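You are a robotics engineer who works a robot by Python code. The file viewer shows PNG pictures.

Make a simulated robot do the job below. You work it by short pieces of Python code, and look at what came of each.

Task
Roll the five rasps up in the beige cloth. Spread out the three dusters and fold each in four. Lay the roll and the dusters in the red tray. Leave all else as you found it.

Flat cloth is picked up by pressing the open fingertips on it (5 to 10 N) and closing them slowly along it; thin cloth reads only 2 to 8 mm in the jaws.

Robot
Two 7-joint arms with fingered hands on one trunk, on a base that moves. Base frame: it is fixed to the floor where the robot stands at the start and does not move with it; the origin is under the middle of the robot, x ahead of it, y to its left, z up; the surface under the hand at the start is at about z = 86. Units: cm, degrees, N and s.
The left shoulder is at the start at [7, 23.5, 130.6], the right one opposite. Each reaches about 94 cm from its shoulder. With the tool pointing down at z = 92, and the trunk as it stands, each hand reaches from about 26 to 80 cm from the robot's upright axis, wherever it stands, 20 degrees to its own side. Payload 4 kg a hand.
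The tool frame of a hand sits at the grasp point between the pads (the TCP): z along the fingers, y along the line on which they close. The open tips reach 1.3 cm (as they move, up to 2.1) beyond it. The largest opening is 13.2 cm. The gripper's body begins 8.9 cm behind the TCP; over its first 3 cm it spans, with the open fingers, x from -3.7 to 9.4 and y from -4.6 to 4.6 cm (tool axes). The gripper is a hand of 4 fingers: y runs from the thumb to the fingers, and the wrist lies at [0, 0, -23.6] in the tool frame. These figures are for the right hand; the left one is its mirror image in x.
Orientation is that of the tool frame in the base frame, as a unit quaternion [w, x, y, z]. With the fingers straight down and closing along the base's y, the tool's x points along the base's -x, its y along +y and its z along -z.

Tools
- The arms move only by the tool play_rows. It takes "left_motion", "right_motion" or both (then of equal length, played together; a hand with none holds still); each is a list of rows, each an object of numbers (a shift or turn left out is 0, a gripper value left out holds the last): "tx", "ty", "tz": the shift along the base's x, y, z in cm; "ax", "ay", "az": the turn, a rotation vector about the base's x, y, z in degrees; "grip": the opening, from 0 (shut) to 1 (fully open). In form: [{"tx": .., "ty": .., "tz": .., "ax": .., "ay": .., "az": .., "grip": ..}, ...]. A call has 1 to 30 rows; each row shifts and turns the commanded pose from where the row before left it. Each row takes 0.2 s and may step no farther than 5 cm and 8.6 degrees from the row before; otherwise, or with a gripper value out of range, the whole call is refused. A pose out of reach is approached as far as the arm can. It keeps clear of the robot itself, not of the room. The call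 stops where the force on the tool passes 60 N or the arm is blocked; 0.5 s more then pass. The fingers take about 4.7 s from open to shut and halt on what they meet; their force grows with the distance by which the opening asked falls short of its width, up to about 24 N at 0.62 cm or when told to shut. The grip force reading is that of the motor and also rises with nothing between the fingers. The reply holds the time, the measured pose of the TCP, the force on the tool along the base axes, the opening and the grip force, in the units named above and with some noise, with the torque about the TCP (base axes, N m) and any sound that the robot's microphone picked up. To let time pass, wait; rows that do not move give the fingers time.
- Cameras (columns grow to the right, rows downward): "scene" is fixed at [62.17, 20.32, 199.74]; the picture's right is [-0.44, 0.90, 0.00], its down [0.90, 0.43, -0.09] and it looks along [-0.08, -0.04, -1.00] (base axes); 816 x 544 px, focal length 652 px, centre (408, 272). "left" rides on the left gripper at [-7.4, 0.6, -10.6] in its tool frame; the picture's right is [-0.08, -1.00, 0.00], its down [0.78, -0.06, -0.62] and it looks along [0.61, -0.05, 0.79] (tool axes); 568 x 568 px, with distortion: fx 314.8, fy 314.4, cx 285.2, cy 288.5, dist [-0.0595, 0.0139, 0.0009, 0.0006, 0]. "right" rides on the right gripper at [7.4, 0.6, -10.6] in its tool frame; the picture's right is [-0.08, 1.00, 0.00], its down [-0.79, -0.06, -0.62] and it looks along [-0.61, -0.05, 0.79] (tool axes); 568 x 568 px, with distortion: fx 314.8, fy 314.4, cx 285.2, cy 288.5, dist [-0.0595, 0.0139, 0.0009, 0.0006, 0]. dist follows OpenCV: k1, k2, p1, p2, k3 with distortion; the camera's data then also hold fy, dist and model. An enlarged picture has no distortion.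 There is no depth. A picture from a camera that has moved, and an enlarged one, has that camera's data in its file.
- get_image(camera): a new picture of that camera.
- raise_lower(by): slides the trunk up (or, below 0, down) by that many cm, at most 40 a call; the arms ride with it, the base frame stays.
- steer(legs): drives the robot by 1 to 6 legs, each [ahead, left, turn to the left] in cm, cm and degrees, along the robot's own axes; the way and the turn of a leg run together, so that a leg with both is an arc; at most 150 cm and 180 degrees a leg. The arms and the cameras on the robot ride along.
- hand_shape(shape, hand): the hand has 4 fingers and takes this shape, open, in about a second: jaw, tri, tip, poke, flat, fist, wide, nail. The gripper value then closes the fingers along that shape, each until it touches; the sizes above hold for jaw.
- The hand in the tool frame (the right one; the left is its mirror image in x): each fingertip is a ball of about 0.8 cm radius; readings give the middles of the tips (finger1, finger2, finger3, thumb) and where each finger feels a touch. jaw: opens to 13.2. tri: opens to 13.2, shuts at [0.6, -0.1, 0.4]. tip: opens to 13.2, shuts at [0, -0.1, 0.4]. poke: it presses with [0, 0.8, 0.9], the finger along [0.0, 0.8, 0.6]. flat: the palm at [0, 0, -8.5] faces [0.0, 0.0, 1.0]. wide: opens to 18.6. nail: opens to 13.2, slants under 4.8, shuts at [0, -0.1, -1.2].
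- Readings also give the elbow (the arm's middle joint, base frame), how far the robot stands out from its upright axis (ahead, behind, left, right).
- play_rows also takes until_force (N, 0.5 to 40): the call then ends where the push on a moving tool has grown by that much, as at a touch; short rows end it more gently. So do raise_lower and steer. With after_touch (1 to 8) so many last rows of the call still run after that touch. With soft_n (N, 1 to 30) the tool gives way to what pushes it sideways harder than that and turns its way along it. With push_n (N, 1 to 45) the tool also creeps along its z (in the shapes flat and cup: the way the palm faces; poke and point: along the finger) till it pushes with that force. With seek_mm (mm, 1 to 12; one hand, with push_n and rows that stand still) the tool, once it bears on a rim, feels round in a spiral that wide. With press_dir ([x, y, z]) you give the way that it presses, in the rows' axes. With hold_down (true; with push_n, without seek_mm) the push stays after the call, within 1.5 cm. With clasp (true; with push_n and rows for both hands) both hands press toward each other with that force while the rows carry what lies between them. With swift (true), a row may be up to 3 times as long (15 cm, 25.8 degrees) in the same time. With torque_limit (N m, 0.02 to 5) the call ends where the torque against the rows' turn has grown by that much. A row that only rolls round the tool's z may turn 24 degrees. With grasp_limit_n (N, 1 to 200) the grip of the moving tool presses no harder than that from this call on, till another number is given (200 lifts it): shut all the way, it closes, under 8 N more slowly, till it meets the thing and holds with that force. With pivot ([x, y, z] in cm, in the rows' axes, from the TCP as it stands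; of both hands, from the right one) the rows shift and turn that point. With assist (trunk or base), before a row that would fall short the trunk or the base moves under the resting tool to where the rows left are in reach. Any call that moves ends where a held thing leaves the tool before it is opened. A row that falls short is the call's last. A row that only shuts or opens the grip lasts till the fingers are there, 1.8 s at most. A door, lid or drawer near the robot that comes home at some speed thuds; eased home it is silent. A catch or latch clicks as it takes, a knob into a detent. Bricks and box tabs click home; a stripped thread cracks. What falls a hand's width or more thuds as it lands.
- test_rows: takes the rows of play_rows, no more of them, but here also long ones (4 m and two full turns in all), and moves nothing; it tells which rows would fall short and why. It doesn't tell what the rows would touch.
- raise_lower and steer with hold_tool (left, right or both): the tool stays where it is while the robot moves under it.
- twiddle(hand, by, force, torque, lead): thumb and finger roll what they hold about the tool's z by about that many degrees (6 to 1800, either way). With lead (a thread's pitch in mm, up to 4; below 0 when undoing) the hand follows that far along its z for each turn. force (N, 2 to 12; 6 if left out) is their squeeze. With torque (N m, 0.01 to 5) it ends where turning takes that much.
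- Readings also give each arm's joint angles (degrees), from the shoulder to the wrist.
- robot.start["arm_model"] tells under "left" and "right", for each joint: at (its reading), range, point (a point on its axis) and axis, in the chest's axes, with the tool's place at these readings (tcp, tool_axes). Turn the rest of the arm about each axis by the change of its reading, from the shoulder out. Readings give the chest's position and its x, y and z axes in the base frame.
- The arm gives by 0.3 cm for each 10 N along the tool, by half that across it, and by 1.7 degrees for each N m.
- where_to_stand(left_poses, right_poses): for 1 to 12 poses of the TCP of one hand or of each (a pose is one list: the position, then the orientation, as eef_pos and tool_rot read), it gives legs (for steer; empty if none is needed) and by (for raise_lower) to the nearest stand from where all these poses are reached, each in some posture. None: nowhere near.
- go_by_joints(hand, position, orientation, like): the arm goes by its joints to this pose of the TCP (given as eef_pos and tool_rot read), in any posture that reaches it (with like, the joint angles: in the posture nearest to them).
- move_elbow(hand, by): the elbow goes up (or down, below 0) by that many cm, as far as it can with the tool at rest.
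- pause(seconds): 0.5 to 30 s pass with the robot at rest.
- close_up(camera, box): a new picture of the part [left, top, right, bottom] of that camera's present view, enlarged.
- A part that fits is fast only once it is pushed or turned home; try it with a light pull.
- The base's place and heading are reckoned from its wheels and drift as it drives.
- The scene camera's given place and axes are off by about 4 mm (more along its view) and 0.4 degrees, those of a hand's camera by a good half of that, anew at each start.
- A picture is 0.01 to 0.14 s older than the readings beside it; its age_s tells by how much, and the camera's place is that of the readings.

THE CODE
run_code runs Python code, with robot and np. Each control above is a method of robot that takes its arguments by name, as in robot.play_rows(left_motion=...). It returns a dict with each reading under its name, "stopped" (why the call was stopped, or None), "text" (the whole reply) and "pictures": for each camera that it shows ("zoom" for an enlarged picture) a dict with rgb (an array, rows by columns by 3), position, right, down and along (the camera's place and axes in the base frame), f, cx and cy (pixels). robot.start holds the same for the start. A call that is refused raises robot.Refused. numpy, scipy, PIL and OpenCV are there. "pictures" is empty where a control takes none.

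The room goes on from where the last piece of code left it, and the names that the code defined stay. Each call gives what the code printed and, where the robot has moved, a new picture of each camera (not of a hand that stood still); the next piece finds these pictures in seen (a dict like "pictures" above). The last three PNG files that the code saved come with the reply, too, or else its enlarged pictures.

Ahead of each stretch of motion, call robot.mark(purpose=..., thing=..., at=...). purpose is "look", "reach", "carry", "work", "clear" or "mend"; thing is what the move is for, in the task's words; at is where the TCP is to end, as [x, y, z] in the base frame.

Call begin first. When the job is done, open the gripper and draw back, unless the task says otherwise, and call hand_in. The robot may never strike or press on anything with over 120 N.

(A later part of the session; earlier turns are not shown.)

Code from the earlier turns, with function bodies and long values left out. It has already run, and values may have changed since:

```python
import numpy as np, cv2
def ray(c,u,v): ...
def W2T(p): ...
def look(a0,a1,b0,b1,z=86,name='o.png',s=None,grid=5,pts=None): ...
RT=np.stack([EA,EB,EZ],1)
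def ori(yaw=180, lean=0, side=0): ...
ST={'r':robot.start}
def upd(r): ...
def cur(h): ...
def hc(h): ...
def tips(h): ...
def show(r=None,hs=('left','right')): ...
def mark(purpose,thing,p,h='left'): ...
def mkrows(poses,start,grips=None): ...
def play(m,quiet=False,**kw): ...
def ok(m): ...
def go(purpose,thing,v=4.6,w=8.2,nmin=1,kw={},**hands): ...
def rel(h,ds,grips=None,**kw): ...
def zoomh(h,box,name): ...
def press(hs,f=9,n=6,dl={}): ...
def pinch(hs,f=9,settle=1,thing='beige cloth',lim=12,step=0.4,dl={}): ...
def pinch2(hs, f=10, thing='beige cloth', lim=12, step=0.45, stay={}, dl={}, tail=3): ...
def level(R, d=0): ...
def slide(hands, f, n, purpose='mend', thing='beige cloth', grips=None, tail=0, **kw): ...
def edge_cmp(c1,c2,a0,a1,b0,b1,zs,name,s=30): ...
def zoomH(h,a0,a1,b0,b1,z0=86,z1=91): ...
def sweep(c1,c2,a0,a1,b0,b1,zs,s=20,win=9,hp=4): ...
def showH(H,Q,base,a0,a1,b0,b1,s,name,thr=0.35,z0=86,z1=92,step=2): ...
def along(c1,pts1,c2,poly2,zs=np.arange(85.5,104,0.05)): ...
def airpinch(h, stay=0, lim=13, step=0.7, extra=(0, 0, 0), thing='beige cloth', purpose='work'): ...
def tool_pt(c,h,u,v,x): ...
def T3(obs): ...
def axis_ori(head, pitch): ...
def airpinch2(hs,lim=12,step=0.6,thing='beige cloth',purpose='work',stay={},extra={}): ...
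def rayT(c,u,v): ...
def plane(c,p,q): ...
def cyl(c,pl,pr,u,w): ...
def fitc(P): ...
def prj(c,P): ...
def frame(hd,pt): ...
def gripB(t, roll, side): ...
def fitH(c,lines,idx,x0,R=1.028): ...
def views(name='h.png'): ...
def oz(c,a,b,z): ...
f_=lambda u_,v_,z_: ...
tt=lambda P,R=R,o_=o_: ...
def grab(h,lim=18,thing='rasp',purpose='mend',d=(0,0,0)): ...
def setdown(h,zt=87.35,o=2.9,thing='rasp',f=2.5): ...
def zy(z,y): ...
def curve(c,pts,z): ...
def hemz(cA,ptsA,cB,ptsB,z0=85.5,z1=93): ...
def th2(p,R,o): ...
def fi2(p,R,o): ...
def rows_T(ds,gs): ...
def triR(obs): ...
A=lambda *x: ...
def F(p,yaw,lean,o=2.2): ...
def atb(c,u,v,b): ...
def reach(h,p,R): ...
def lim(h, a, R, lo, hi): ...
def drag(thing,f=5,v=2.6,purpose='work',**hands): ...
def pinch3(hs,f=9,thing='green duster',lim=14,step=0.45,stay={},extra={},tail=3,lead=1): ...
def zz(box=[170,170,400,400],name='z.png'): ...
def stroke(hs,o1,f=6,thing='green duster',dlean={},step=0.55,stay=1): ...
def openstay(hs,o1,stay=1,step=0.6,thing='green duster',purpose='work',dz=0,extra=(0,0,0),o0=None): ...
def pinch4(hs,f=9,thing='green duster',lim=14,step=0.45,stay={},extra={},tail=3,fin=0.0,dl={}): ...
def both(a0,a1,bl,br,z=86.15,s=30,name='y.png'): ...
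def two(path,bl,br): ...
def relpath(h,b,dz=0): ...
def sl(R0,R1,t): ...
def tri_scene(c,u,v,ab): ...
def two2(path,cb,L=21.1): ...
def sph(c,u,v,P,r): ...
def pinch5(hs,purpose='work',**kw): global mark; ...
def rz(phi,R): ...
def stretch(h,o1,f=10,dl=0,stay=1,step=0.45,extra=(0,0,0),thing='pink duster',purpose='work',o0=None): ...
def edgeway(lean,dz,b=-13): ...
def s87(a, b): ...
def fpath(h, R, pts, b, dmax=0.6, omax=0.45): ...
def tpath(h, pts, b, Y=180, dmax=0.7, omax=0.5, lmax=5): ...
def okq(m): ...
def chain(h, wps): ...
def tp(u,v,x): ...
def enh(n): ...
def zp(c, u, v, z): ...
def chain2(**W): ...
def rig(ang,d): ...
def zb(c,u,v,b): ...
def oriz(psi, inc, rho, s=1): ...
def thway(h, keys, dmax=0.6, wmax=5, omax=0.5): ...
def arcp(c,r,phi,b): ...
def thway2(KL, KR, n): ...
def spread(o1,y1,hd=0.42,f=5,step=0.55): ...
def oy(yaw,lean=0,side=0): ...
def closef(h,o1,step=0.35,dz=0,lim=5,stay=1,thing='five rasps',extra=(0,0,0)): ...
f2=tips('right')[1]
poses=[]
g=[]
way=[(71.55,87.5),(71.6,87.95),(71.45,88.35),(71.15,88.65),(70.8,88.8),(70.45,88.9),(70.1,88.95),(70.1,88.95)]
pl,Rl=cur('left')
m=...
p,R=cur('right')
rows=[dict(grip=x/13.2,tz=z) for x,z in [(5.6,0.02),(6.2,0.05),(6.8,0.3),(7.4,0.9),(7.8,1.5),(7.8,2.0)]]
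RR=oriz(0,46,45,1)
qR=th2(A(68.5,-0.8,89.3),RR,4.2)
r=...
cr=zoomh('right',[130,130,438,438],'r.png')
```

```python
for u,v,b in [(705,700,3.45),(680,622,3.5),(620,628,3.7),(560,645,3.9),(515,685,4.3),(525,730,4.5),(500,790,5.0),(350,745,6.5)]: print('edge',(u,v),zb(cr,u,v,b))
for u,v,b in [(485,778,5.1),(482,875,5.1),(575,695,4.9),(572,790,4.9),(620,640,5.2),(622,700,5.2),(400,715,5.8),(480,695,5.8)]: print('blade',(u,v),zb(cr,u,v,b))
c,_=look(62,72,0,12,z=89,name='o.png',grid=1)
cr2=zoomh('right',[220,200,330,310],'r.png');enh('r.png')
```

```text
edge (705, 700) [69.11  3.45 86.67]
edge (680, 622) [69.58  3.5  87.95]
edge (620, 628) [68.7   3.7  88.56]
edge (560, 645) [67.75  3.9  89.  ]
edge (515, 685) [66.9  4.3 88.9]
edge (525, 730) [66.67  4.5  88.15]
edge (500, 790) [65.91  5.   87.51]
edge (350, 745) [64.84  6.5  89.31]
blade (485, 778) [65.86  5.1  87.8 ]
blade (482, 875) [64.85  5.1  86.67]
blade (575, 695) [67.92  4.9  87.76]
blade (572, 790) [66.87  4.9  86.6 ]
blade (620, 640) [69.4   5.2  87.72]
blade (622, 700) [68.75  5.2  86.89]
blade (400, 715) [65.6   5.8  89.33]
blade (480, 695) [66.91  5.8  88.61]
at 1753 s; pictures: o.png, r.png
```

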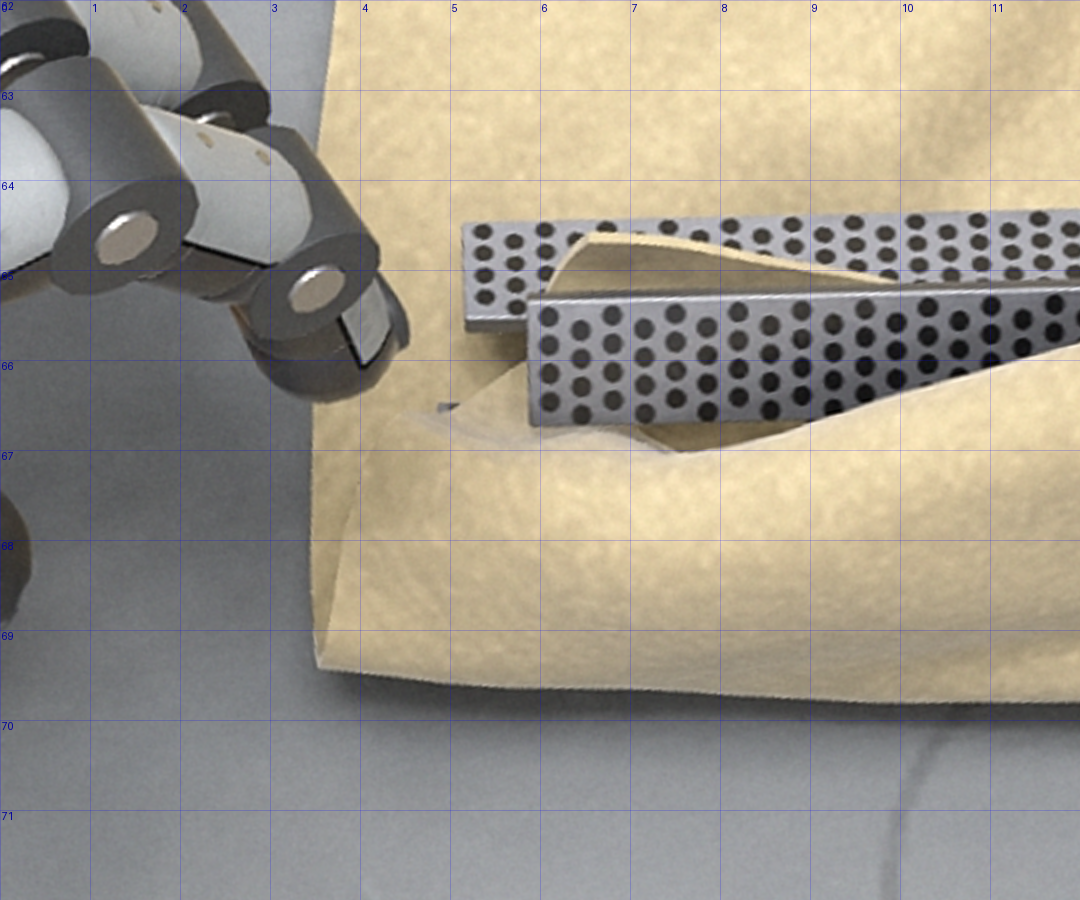

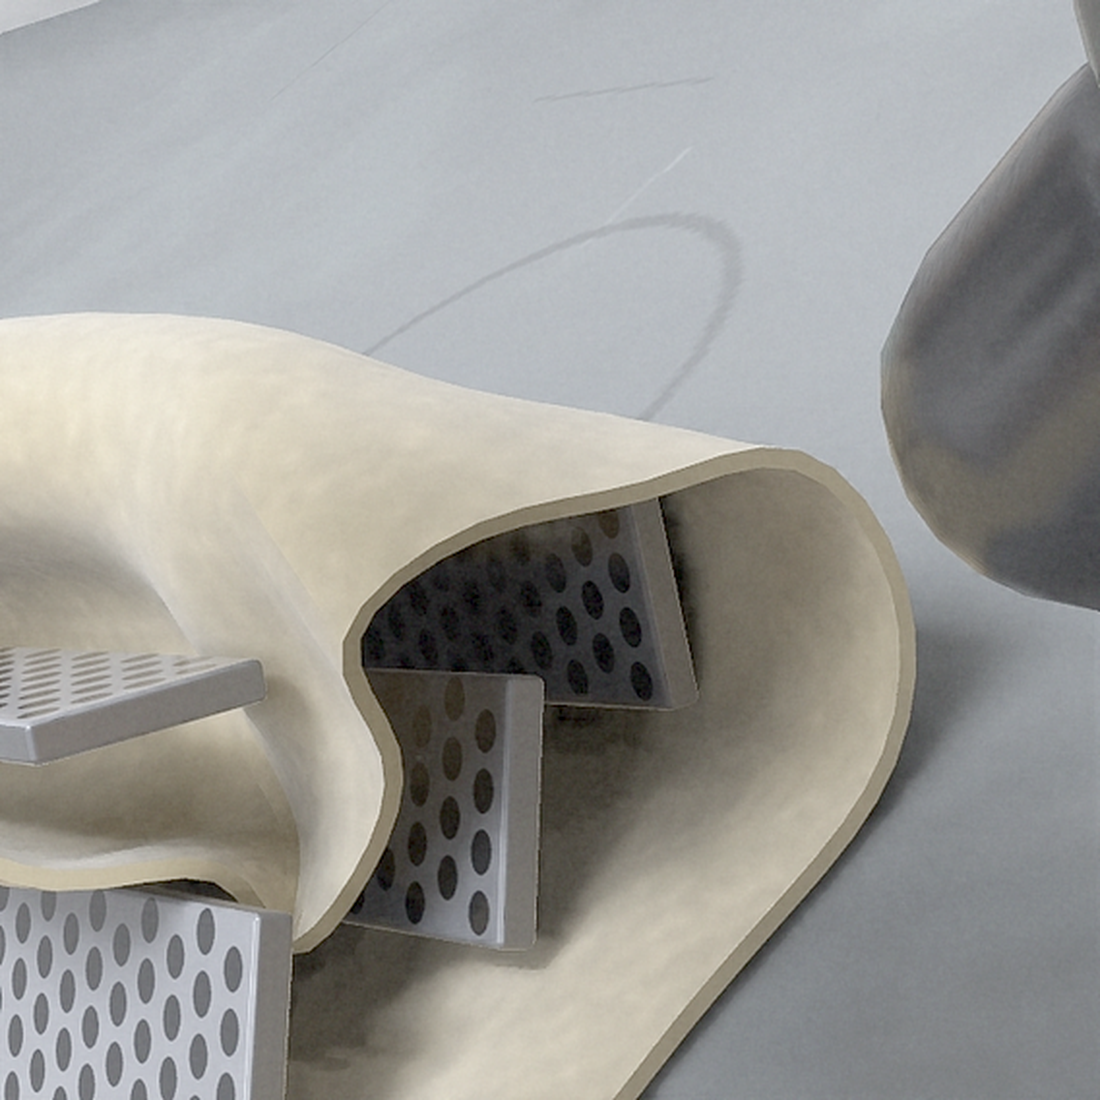

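```python
R1=oriz(18,40,48,1)
K=[((68.3,2.0,87.65),R1,4.6),((68.3,4.05,87.6),R1,5.0),((69.8,4.45,87.9),R1,5.0),((71.2,5.0,88.5),oriz(14,41,50,1),4.6)]
m,P=thway2(None,K,[4,3,3,3]);pl,Rl=cur('left')
tg=np.array([69.8,25.3,96.0])
m['left_motion']=mkrows([(pl+(tg-pl)*np.clip((i-3)/9,0,1),Rl) for i in range(13)],cur('left'));print(ok(m))
mark('mend','beige cloth',P['right'][-1][0],'right');r=play(m);print(tips('right'))
c,_=look(58,78,-4,34,z=88.5,name='o.png',grid=1)
cr=zoomh('right',[130,130,438,438],'r.png');enh('r.png')
```

```text
True
t 1756.4 stopped None chest [ 13.12  10.96 130.71]
  right T [69.63  7.07 90.37] y [-0.48  0.72  0.5 ] z [ 0.16  0.64 -0.76] F [ 0.1  -0.85  1.  ] open 4.61 gf 0.0 q [ 76.  40. -99.  96. -35.   3.  26.]
  left T [69.73 25.3  95.93] y [-0.64 -0.55  0.53] z [ 0.   -0.69 -0.72] F [-0.48 -0.29  0.2 ] open 0.0 gf 15.1 q [ 74.  52. -86.  89. -54.  26.  -0.]
  >> left joints allow a turn about the tool's z of: [190.0, -180.0] | right joints allow a turn about the tool's z of: [160.0, -220.0]
[[66.31  8.89 90.49]
 [68.27  9.58 91.5 ]
 [70.17 10.36 92.45]
 [71.23  4.83 88.54]]
at 1757 s; pictures: scene, right, left, o.png, r.png
```

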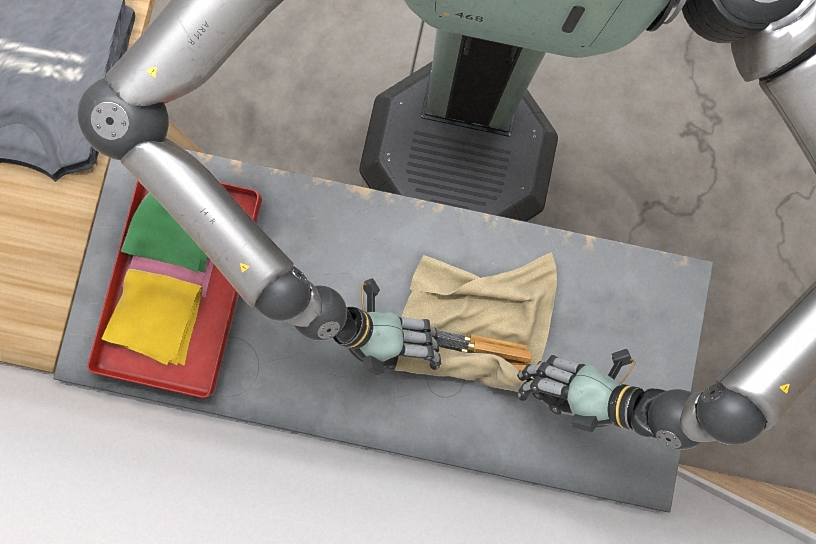

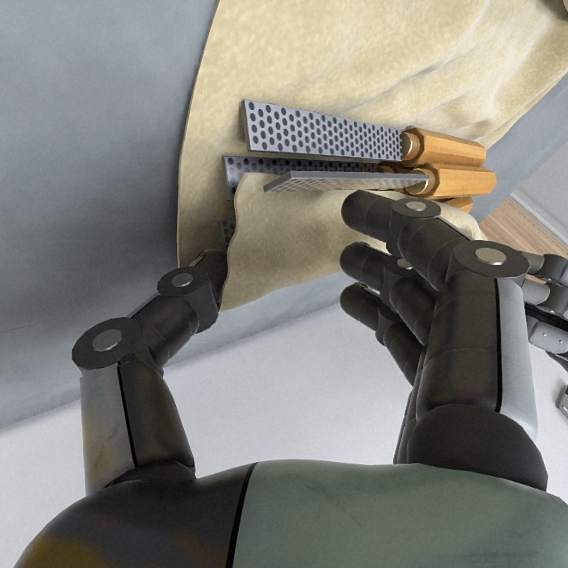

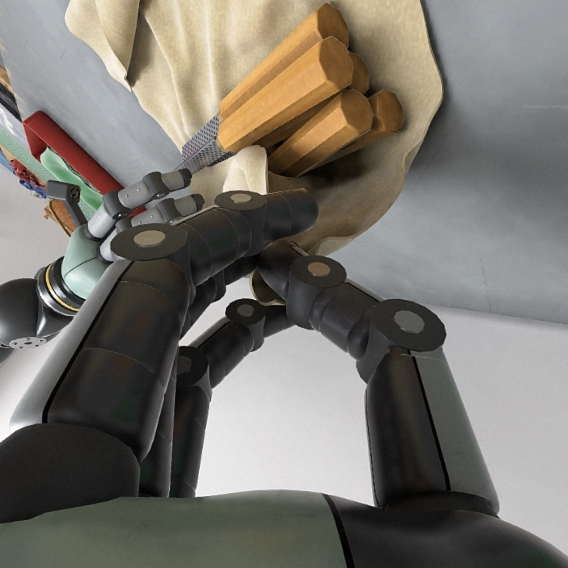

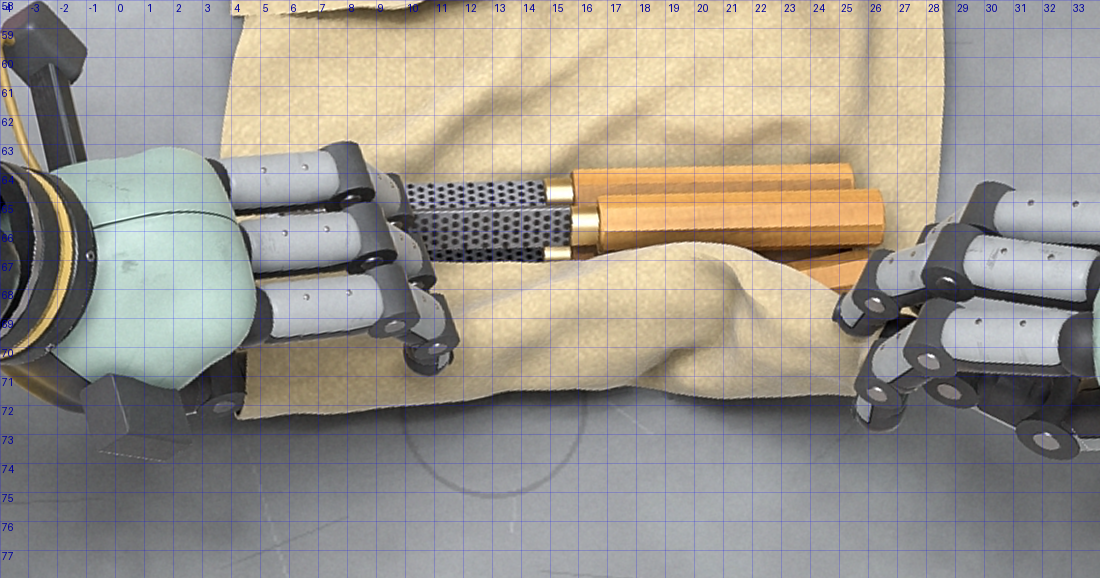

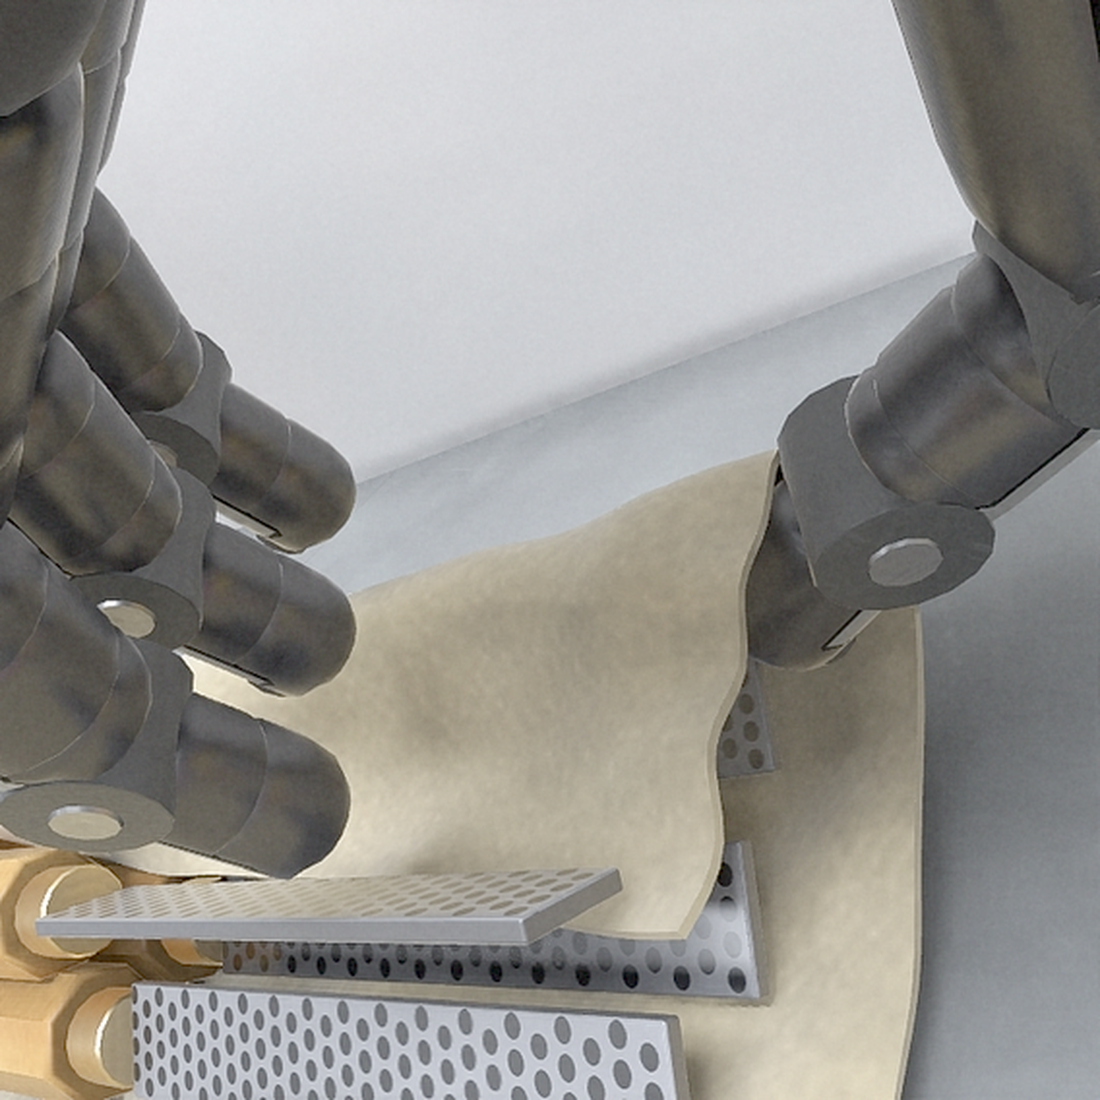

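```python
K=[((71.0,4.9,89.6),oriz(10,42,58,1),4.2),((70.6,5.3,90.5),oriz(6,43,66,1),3.8),((70.3,6.0,90.9),oriz(2,44,74,1),3.4)]
m,P=thway2(None,K,[2,2,2]);print(ok(m))
mark('reach','beige cloth',P['right'][-1][0],'right');r=play(m);print(tips('right'))
cr=zoomh('right',[130,130,438,438],'r.png');enh('r.png')
```

```text
True
t 1758.3 stopped None chest [ 13.11  10.94 130.71]
  right T [69.57  7.59 93.06] y [-0.25  0.7   0.67] z [ 0.03  0.7  -0.72] F [-0.26 -1.07  0.8 ] open 3.32 gf 0.1 q [ 76.  38. -94.  91. -42.  15.  39.]
  >> right joints allow a turn about the tool's z of: [150.0, -240.0]
[[66.69  9.25 93.91]
 [68.94  9.62 94.32]
 [71.19 10.07 94.8 ]
 [70.27  6.03 91.06]]
at 1758 s; pictures: scene, right, r.png
```

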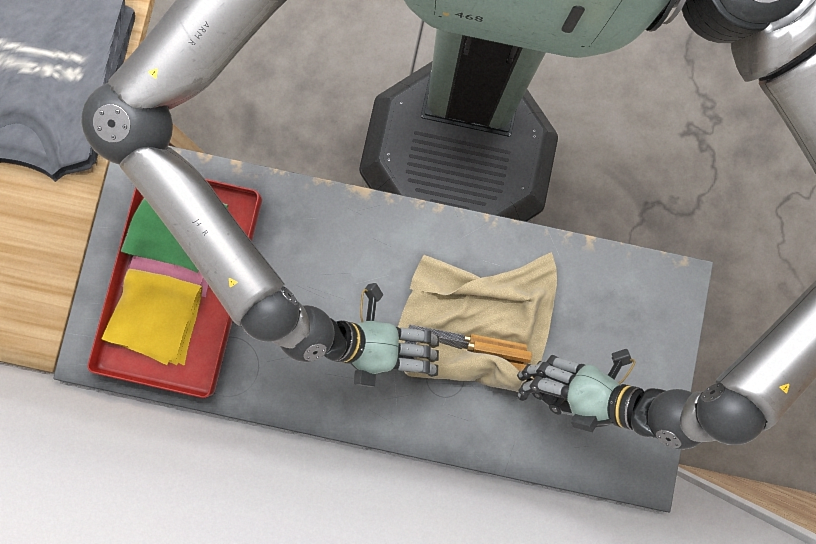

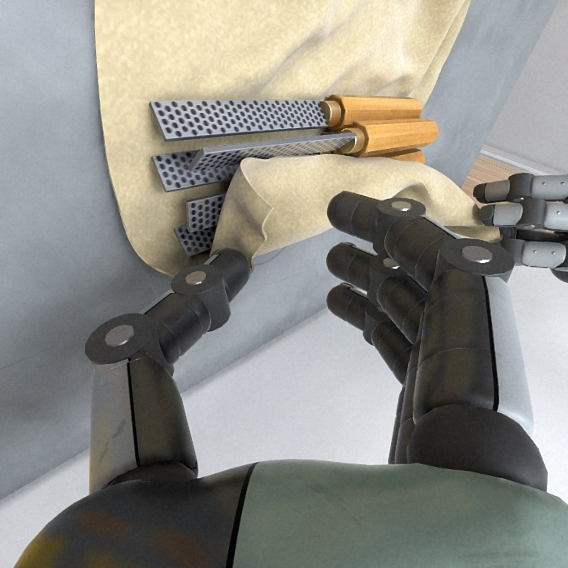

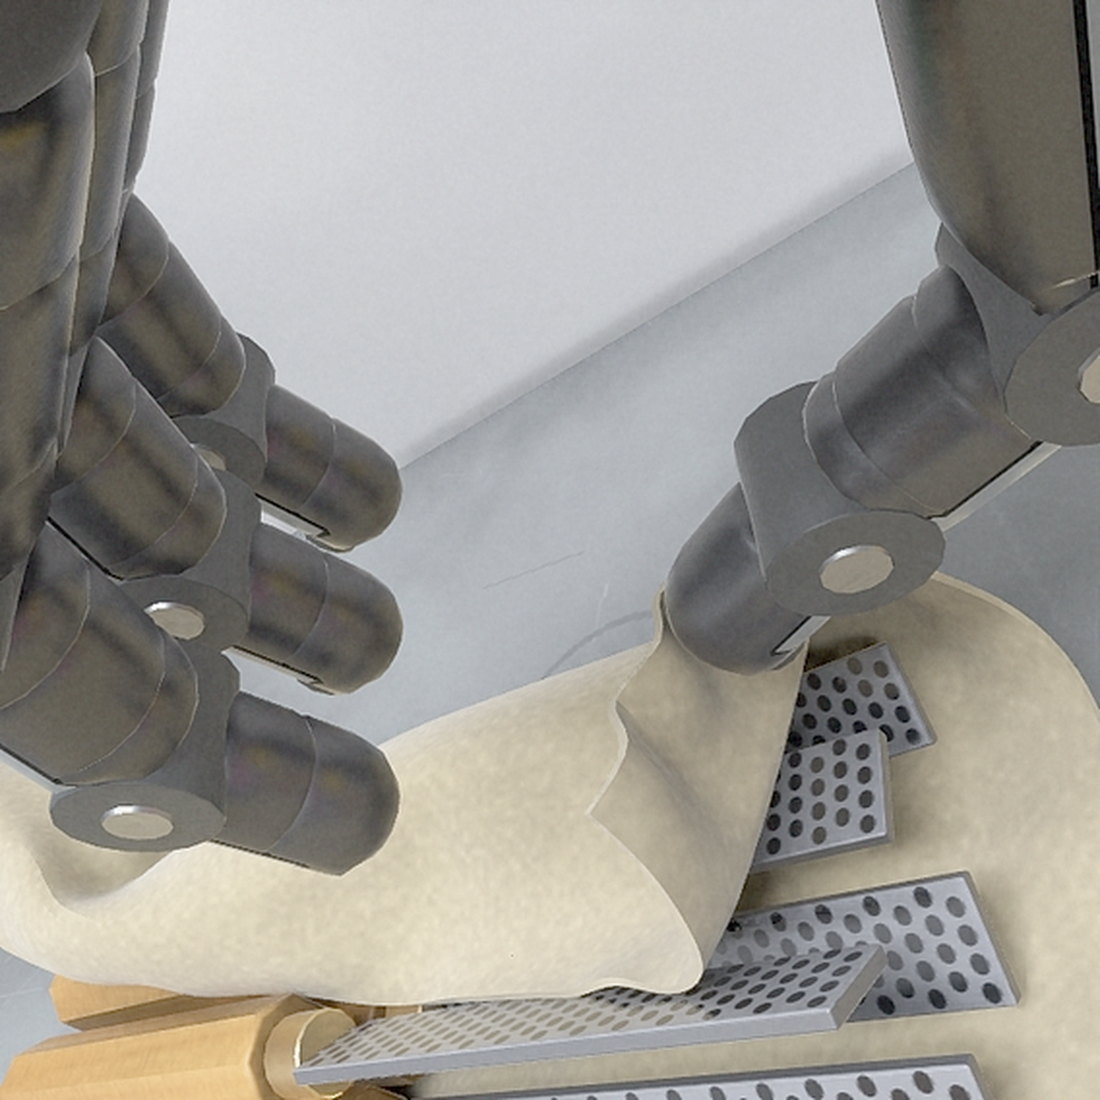

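```python
cl=zoomh('left',[110,90,270,250],'l.png');enh('l.png')
for u,v in [(590,810),(620,710),(660,595),(700,980),(755,830),(800,650),(500,690)]: print((u,v),[zp(cr,u,v,z).tolist() for z in (88.5,89.5,90.5,91.5)])
for u,v in [(885,645),(932,745),(885,732),(888,835),(970,872),(1015,1003)]: print('bl',(u,v),zb(cr,u,v,5.3))
```

```text
(590, 810) [[69.6, 10.9, 88.5], [68.9, 9.8, 89.5], [68.3, 8.8, 90.5], [67.6, 7.7, 91.5]]
(620, 710) [[71.4, 10.5, 88.5], [70.5, 9.5, 89.5], [69.7, 8.5, 90.5], [68.8, 7.5, 91.5]]
(660, 595) [[73.5, 10.0, 88.5], [72.5, 9.0, 89.5], [71.5, 8.1, 90.5], [70.4, 7.1, 91.5]]
(700, 980) [[66.8, 8.4, 88.5], [66.3, 7.6, 89.5], [65.9, 6.7, 90.5], [65.5, 5.9, 91.5]]
(755, 830) [[68.7, 7.7, 88.5], [68.1, 6.9, 89.5], [67.5, 6.2, 90.5], [66.9, 5.4, 91.5]]
(800, 650) [[71.4, 7.1, 88.5], [70.5, 6.4, 89.5], [69.7, 5.7, 90.5], [68.9, 5.0, 91.5]]
(500, 690) [[72.7, 13.8, 88.5], [71.8, 12.5, 89.5], [70.8, 11.2, 90.5], [69.8, 9.9, 91.5]]
bl (885, 645) [70.47  5.3  89.17]
bl (932, 745) [69.59  5.3  88.08]
bl (885, 732) [69.17  5.3  89.22]
bl (888, 835) [67.84  5.3  89.2 ]
bl (970, 872) [68.22  5.3  87.29]
bl (1015, 1003) [66.96  5.3  86.37]
at 1758 s; pictures: l.png
```

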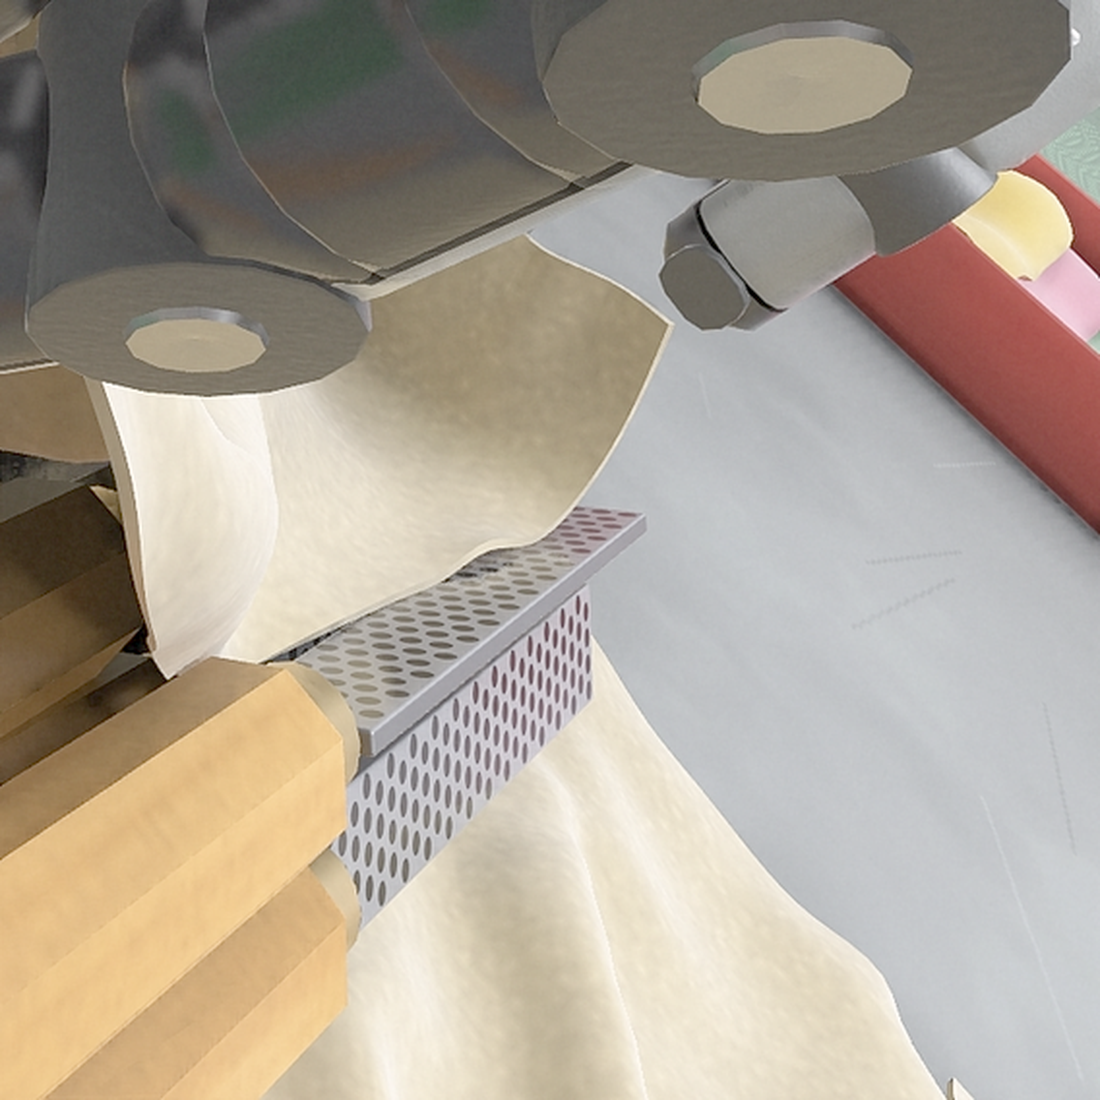

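```python
def rayE(c,u,v):
    k=c['rgb'].shape[0]/1100;o,d=ray(c,(1100-u)*k,(1100-v)*k);d=RT.T@d;return W2T(o),d/np.linalg.norm(d)
def tri2(c1,p1,c2,p2):
    o1,d1=rayE(c1,*p1);o2,d2=rayE(c2,*p2);s,*_=np.linalg.lstsq(np.stack([d1,-d2],1),o2-o1,rcond=None);return (o1+d1*s[0]).round(2),(o2+d2*s[1]).round(2)
print(tri2(cl,(670,325),cr,(590,810)),tri2(cl,(535,545),cr,(690,990)),tri2(cl,(645,520),cr,(835,1020)),tips('right'))
```

```text
(array([66.6 ,  7.1 , 91.84]), array([67.12,  7.06, 92.15])) (array([65.76,  8.17, 88.74]), array([66.45,  8.12, 88.99])) (array([65.21,  5.86, 89.24]), array([65.8 ,  5.82, 89.43])) [[66.69  9.25 93.91]
 [68.94  9.62 94.32]
 [71.19 10.07 94.8 ]
 [70.27  6.03 91.06]]
at 1758 s; pictures: none, as the robot has not moved
```

```python
K=[((69.5,5.4,90.7),oriz(0,38,78,1),3.4),((68.3,5.6,90.55),oriz(0,32,82,1),3.4),((68.2,6.0,90.55),oriz(0,32,82,1),3.2)]
m,P=thway2(None,K,[2,3,1]);print(ok(m))
mark('reach','beige cloth',P['right'][-1][0],'right');r=play(m);print(tips('right'))
cr=zoomh('right',[130,130,438,438],'r0.png');enh('r0.png')
r=airpinch2(['right'],15,0.55,'beige cloth','reach',stay={'right':1},extra={'right':(0,0.2,0)})
r=upd(robot.play_rows(right_motion=[{'grip':0}]*2));show(r)
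cr=zoomh('right',[130,130,438,438],'r.png');enh('r.png')
cl=zoomh('left',[110,90,270,250],'l.png');enh('l.png')
```

```text
True
t 1760.1 stopped None chest [ 13.13  10.97 130.65]
  right T [67.95  7.94 92.19] y [-0.14  0.84  0.52] z [-0.    0.53 -0.85] F [ 0.24 -0.26  1.3 ] open 3.16 gf 0.1 q [ 81.  33. -97.  92. -51.   9.  51.]
  >> right joints allow a turn about the tool's z of: [130.0, -250.0]
[[65.3   9.96 92.88]
 [67.58 10.24 93.03]
 [69.84 10.54 93.16]
 [68.36  5.96 90.52]]
t 1762.0 stopped None chest [ 13.13  10.98 130.65]
  right T [68.1   6.94 91.46] y [-0.14  0.84  0.52] z [-0.    0.53 -0.85] F [ 0.16 -1.48  1.1 ] open 0.0 gf 1.0 q [ 81.  34. -97.  92. -51.   9.  50.]
  >> left_mean force: [-0.39, -0.28, 0.17] | right_mean force: [0.23, -1.18, 1.21] | right joints allow a turn about the tool's z of: [130.0, -240.0]
right [[2.33, 0.54, 0.49], [0.08, 0.65, 0.75], [-2.3, 0.23, 0.6], [0.05, -1.02, 0.56]]
t 1762.6 stopped None chest [ 13.14  10.98 130.65]
  left T [69.73 25.31 95.93] y [-0.64 -0.55  0.53] z [ 0.   -0.69 -0.72] F [-0.24 -0.15 -0.1 ] open 0.0 gf 14.8 q [ 75.  52. -86.  89. -55.  26.  -0.]
  right T [68.12  6.92 91.47] y [-0.14  0.84  0.52] z [-0.    0.53 -0.85] F [-0.18 -1.19  0.9 ] open 0.0 gf 15.2 q [ 81.  34. -97.  92. -51.   9.  50.]
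  >> left_mean force: [-0.36, -0.27, 0.1] | right_mean force: [0.32, -1.22, 0.77] | right joints allow a turn about the tool's z of: [130.0, -240.0]
at 1763 s; pictures: scene, right, r0.png, r.png, l.png
```

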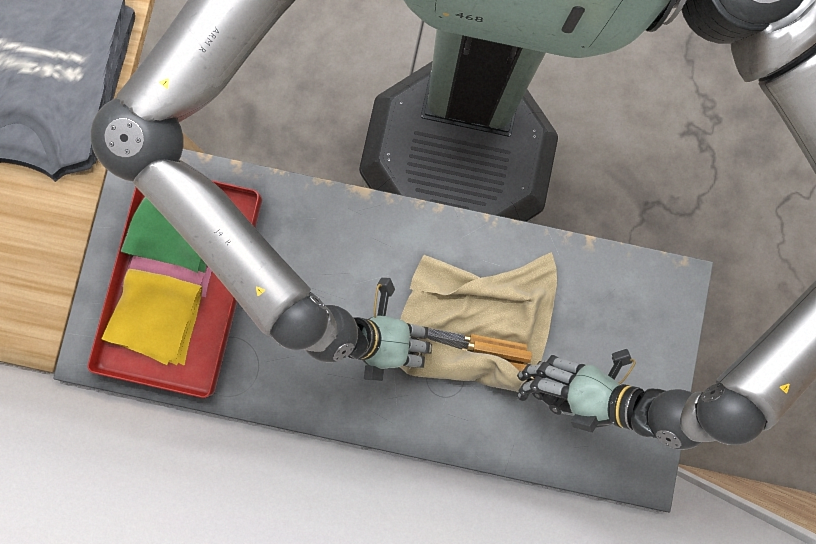

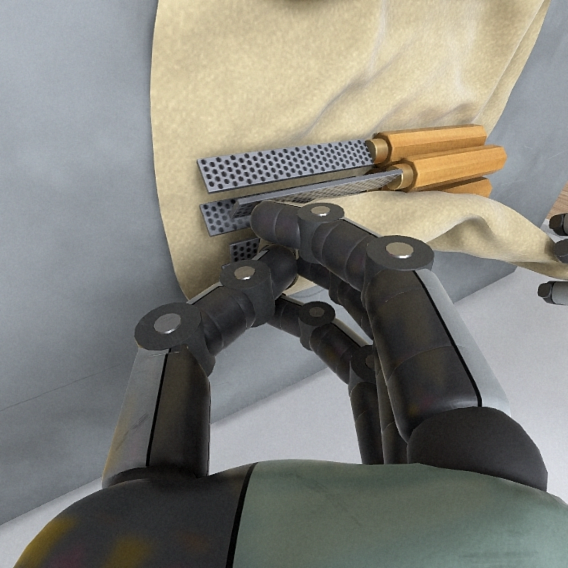

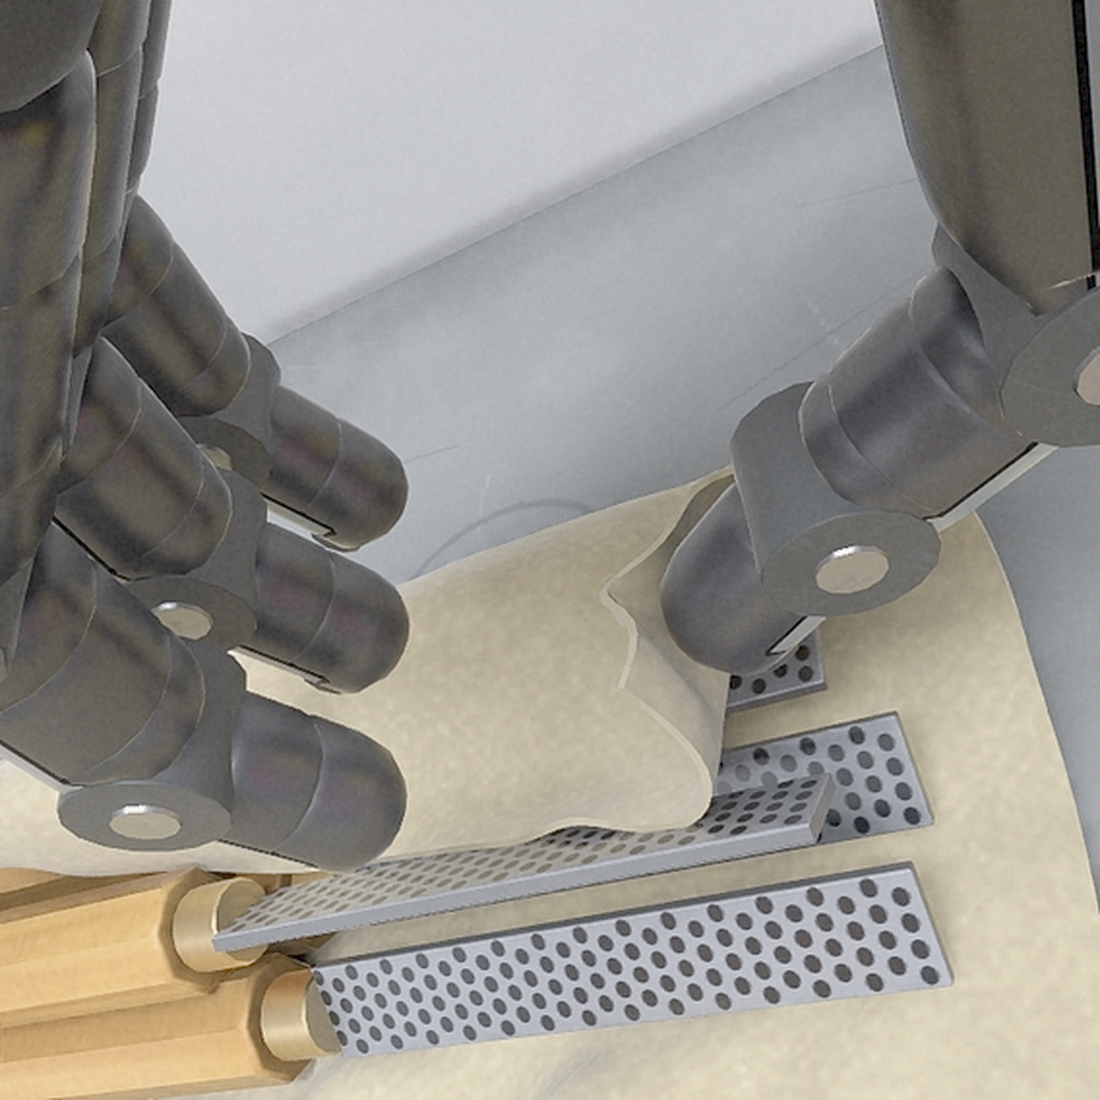

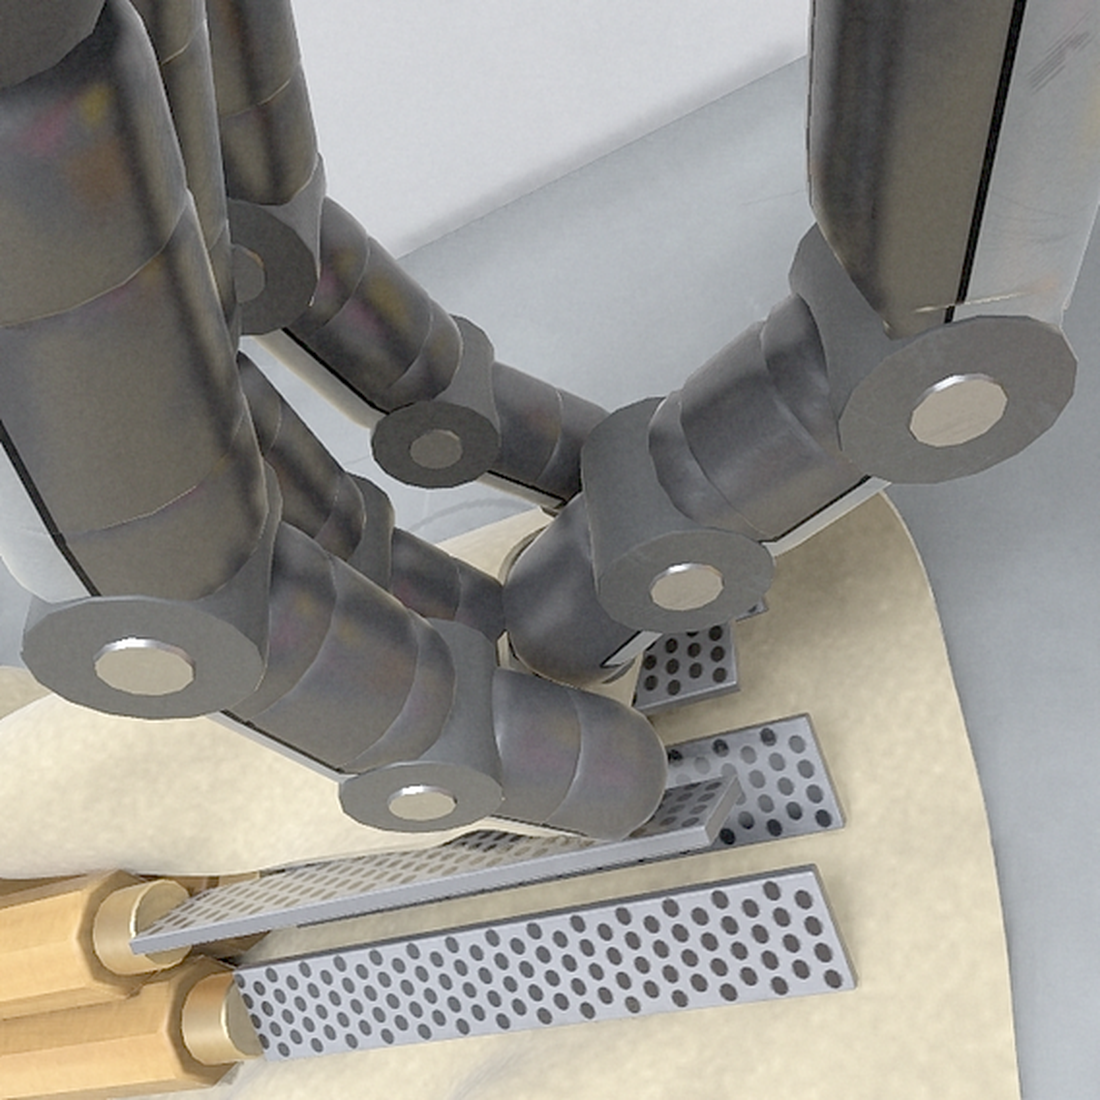

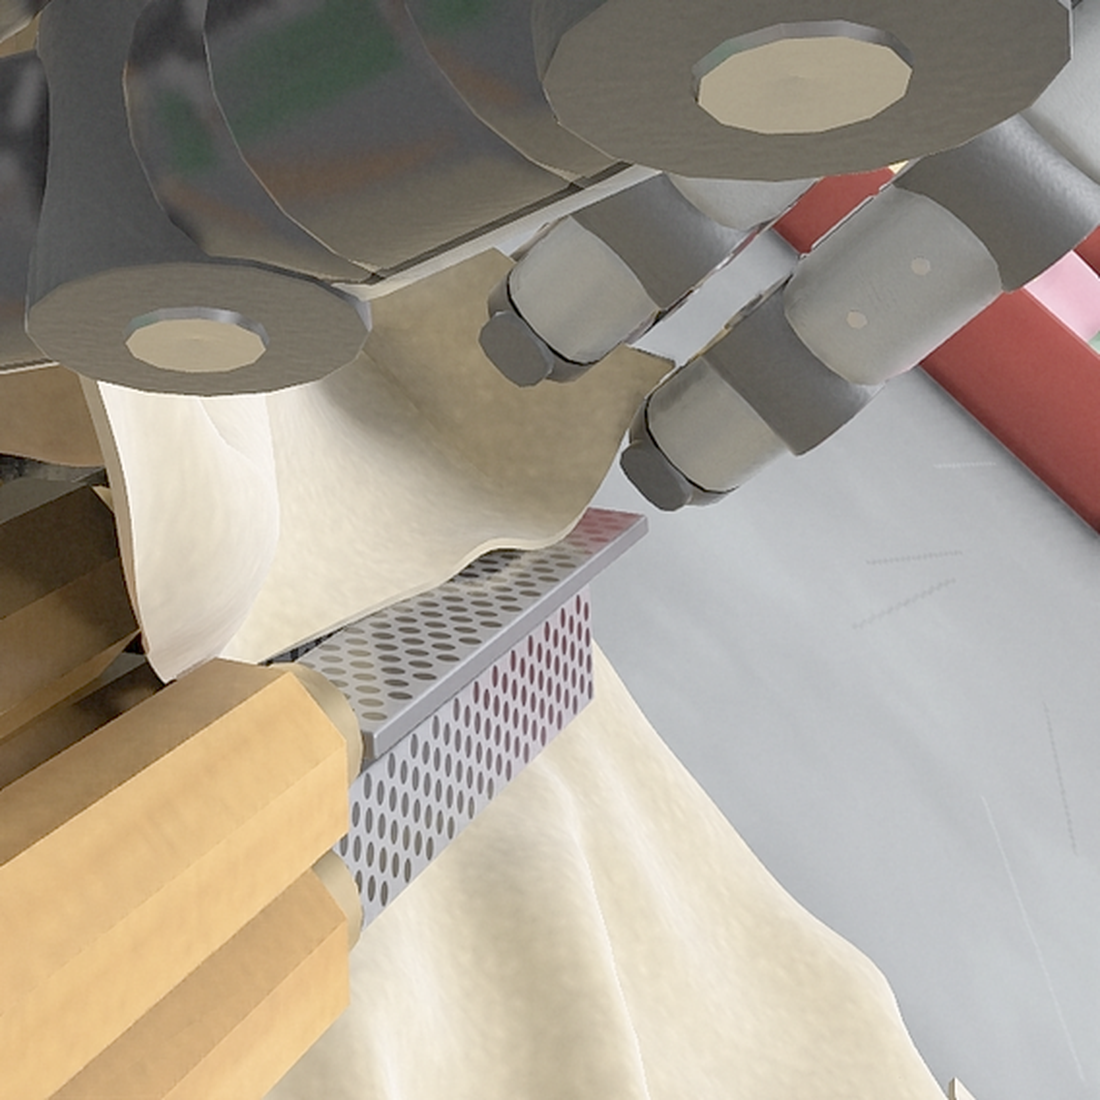

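```python
L=[(np.array(p),oriz(0,44,r_,-1),None) for p,r_ in [((68.8,26.0,96.8),50),((64.5,26.1,96.0),50),((61.5,26.2,92.5),46)]]
Rr=[(np.array(p),oriz(0,i_,r_,1),None) for p,i_,r_ in [((69.0,4.6,93.8),40,72),((66.3,4.0,93.3),44,66),((64.3,3.8,91.3),44,58)]]
r=go('work','beige cloth',v=1.0,w=5,left=L,right=Rr)
c,_=look(54,76,-4,34,z=88.5,name='o.png',grid=1)
l_,r_=views()
```

```text
t 1765.7 stopped None chest [ 13.06  10.97 130.72]
  left T [61.53 26.24 92.49] y [-0.69 -0.52  0.5 ] z [-0.   -0.7  -0.72] F [-0.04 -0.61 -0.2 ] open 0.0 gf 14.8 q [ 68.  62. -88. 104. -47.  20.  -3.]
  right T [64.28  3.85 91.29] y [-0.53  0.61  0.59] z [ 0.    0.69 -0.72] F [-0.04 -1.02  1.1 ] open 0.0 gf 15.1 q [  76.   47. -100.  100.  -37.   14.   21.]
  >> left joints allow a turn about the tool's z of: [170.0, -180.0] | right joints allow a turn about the tool's z of: [160.0, -210.0]
at 1766 s; pictures: scene, right, left, o.png, h.png
```

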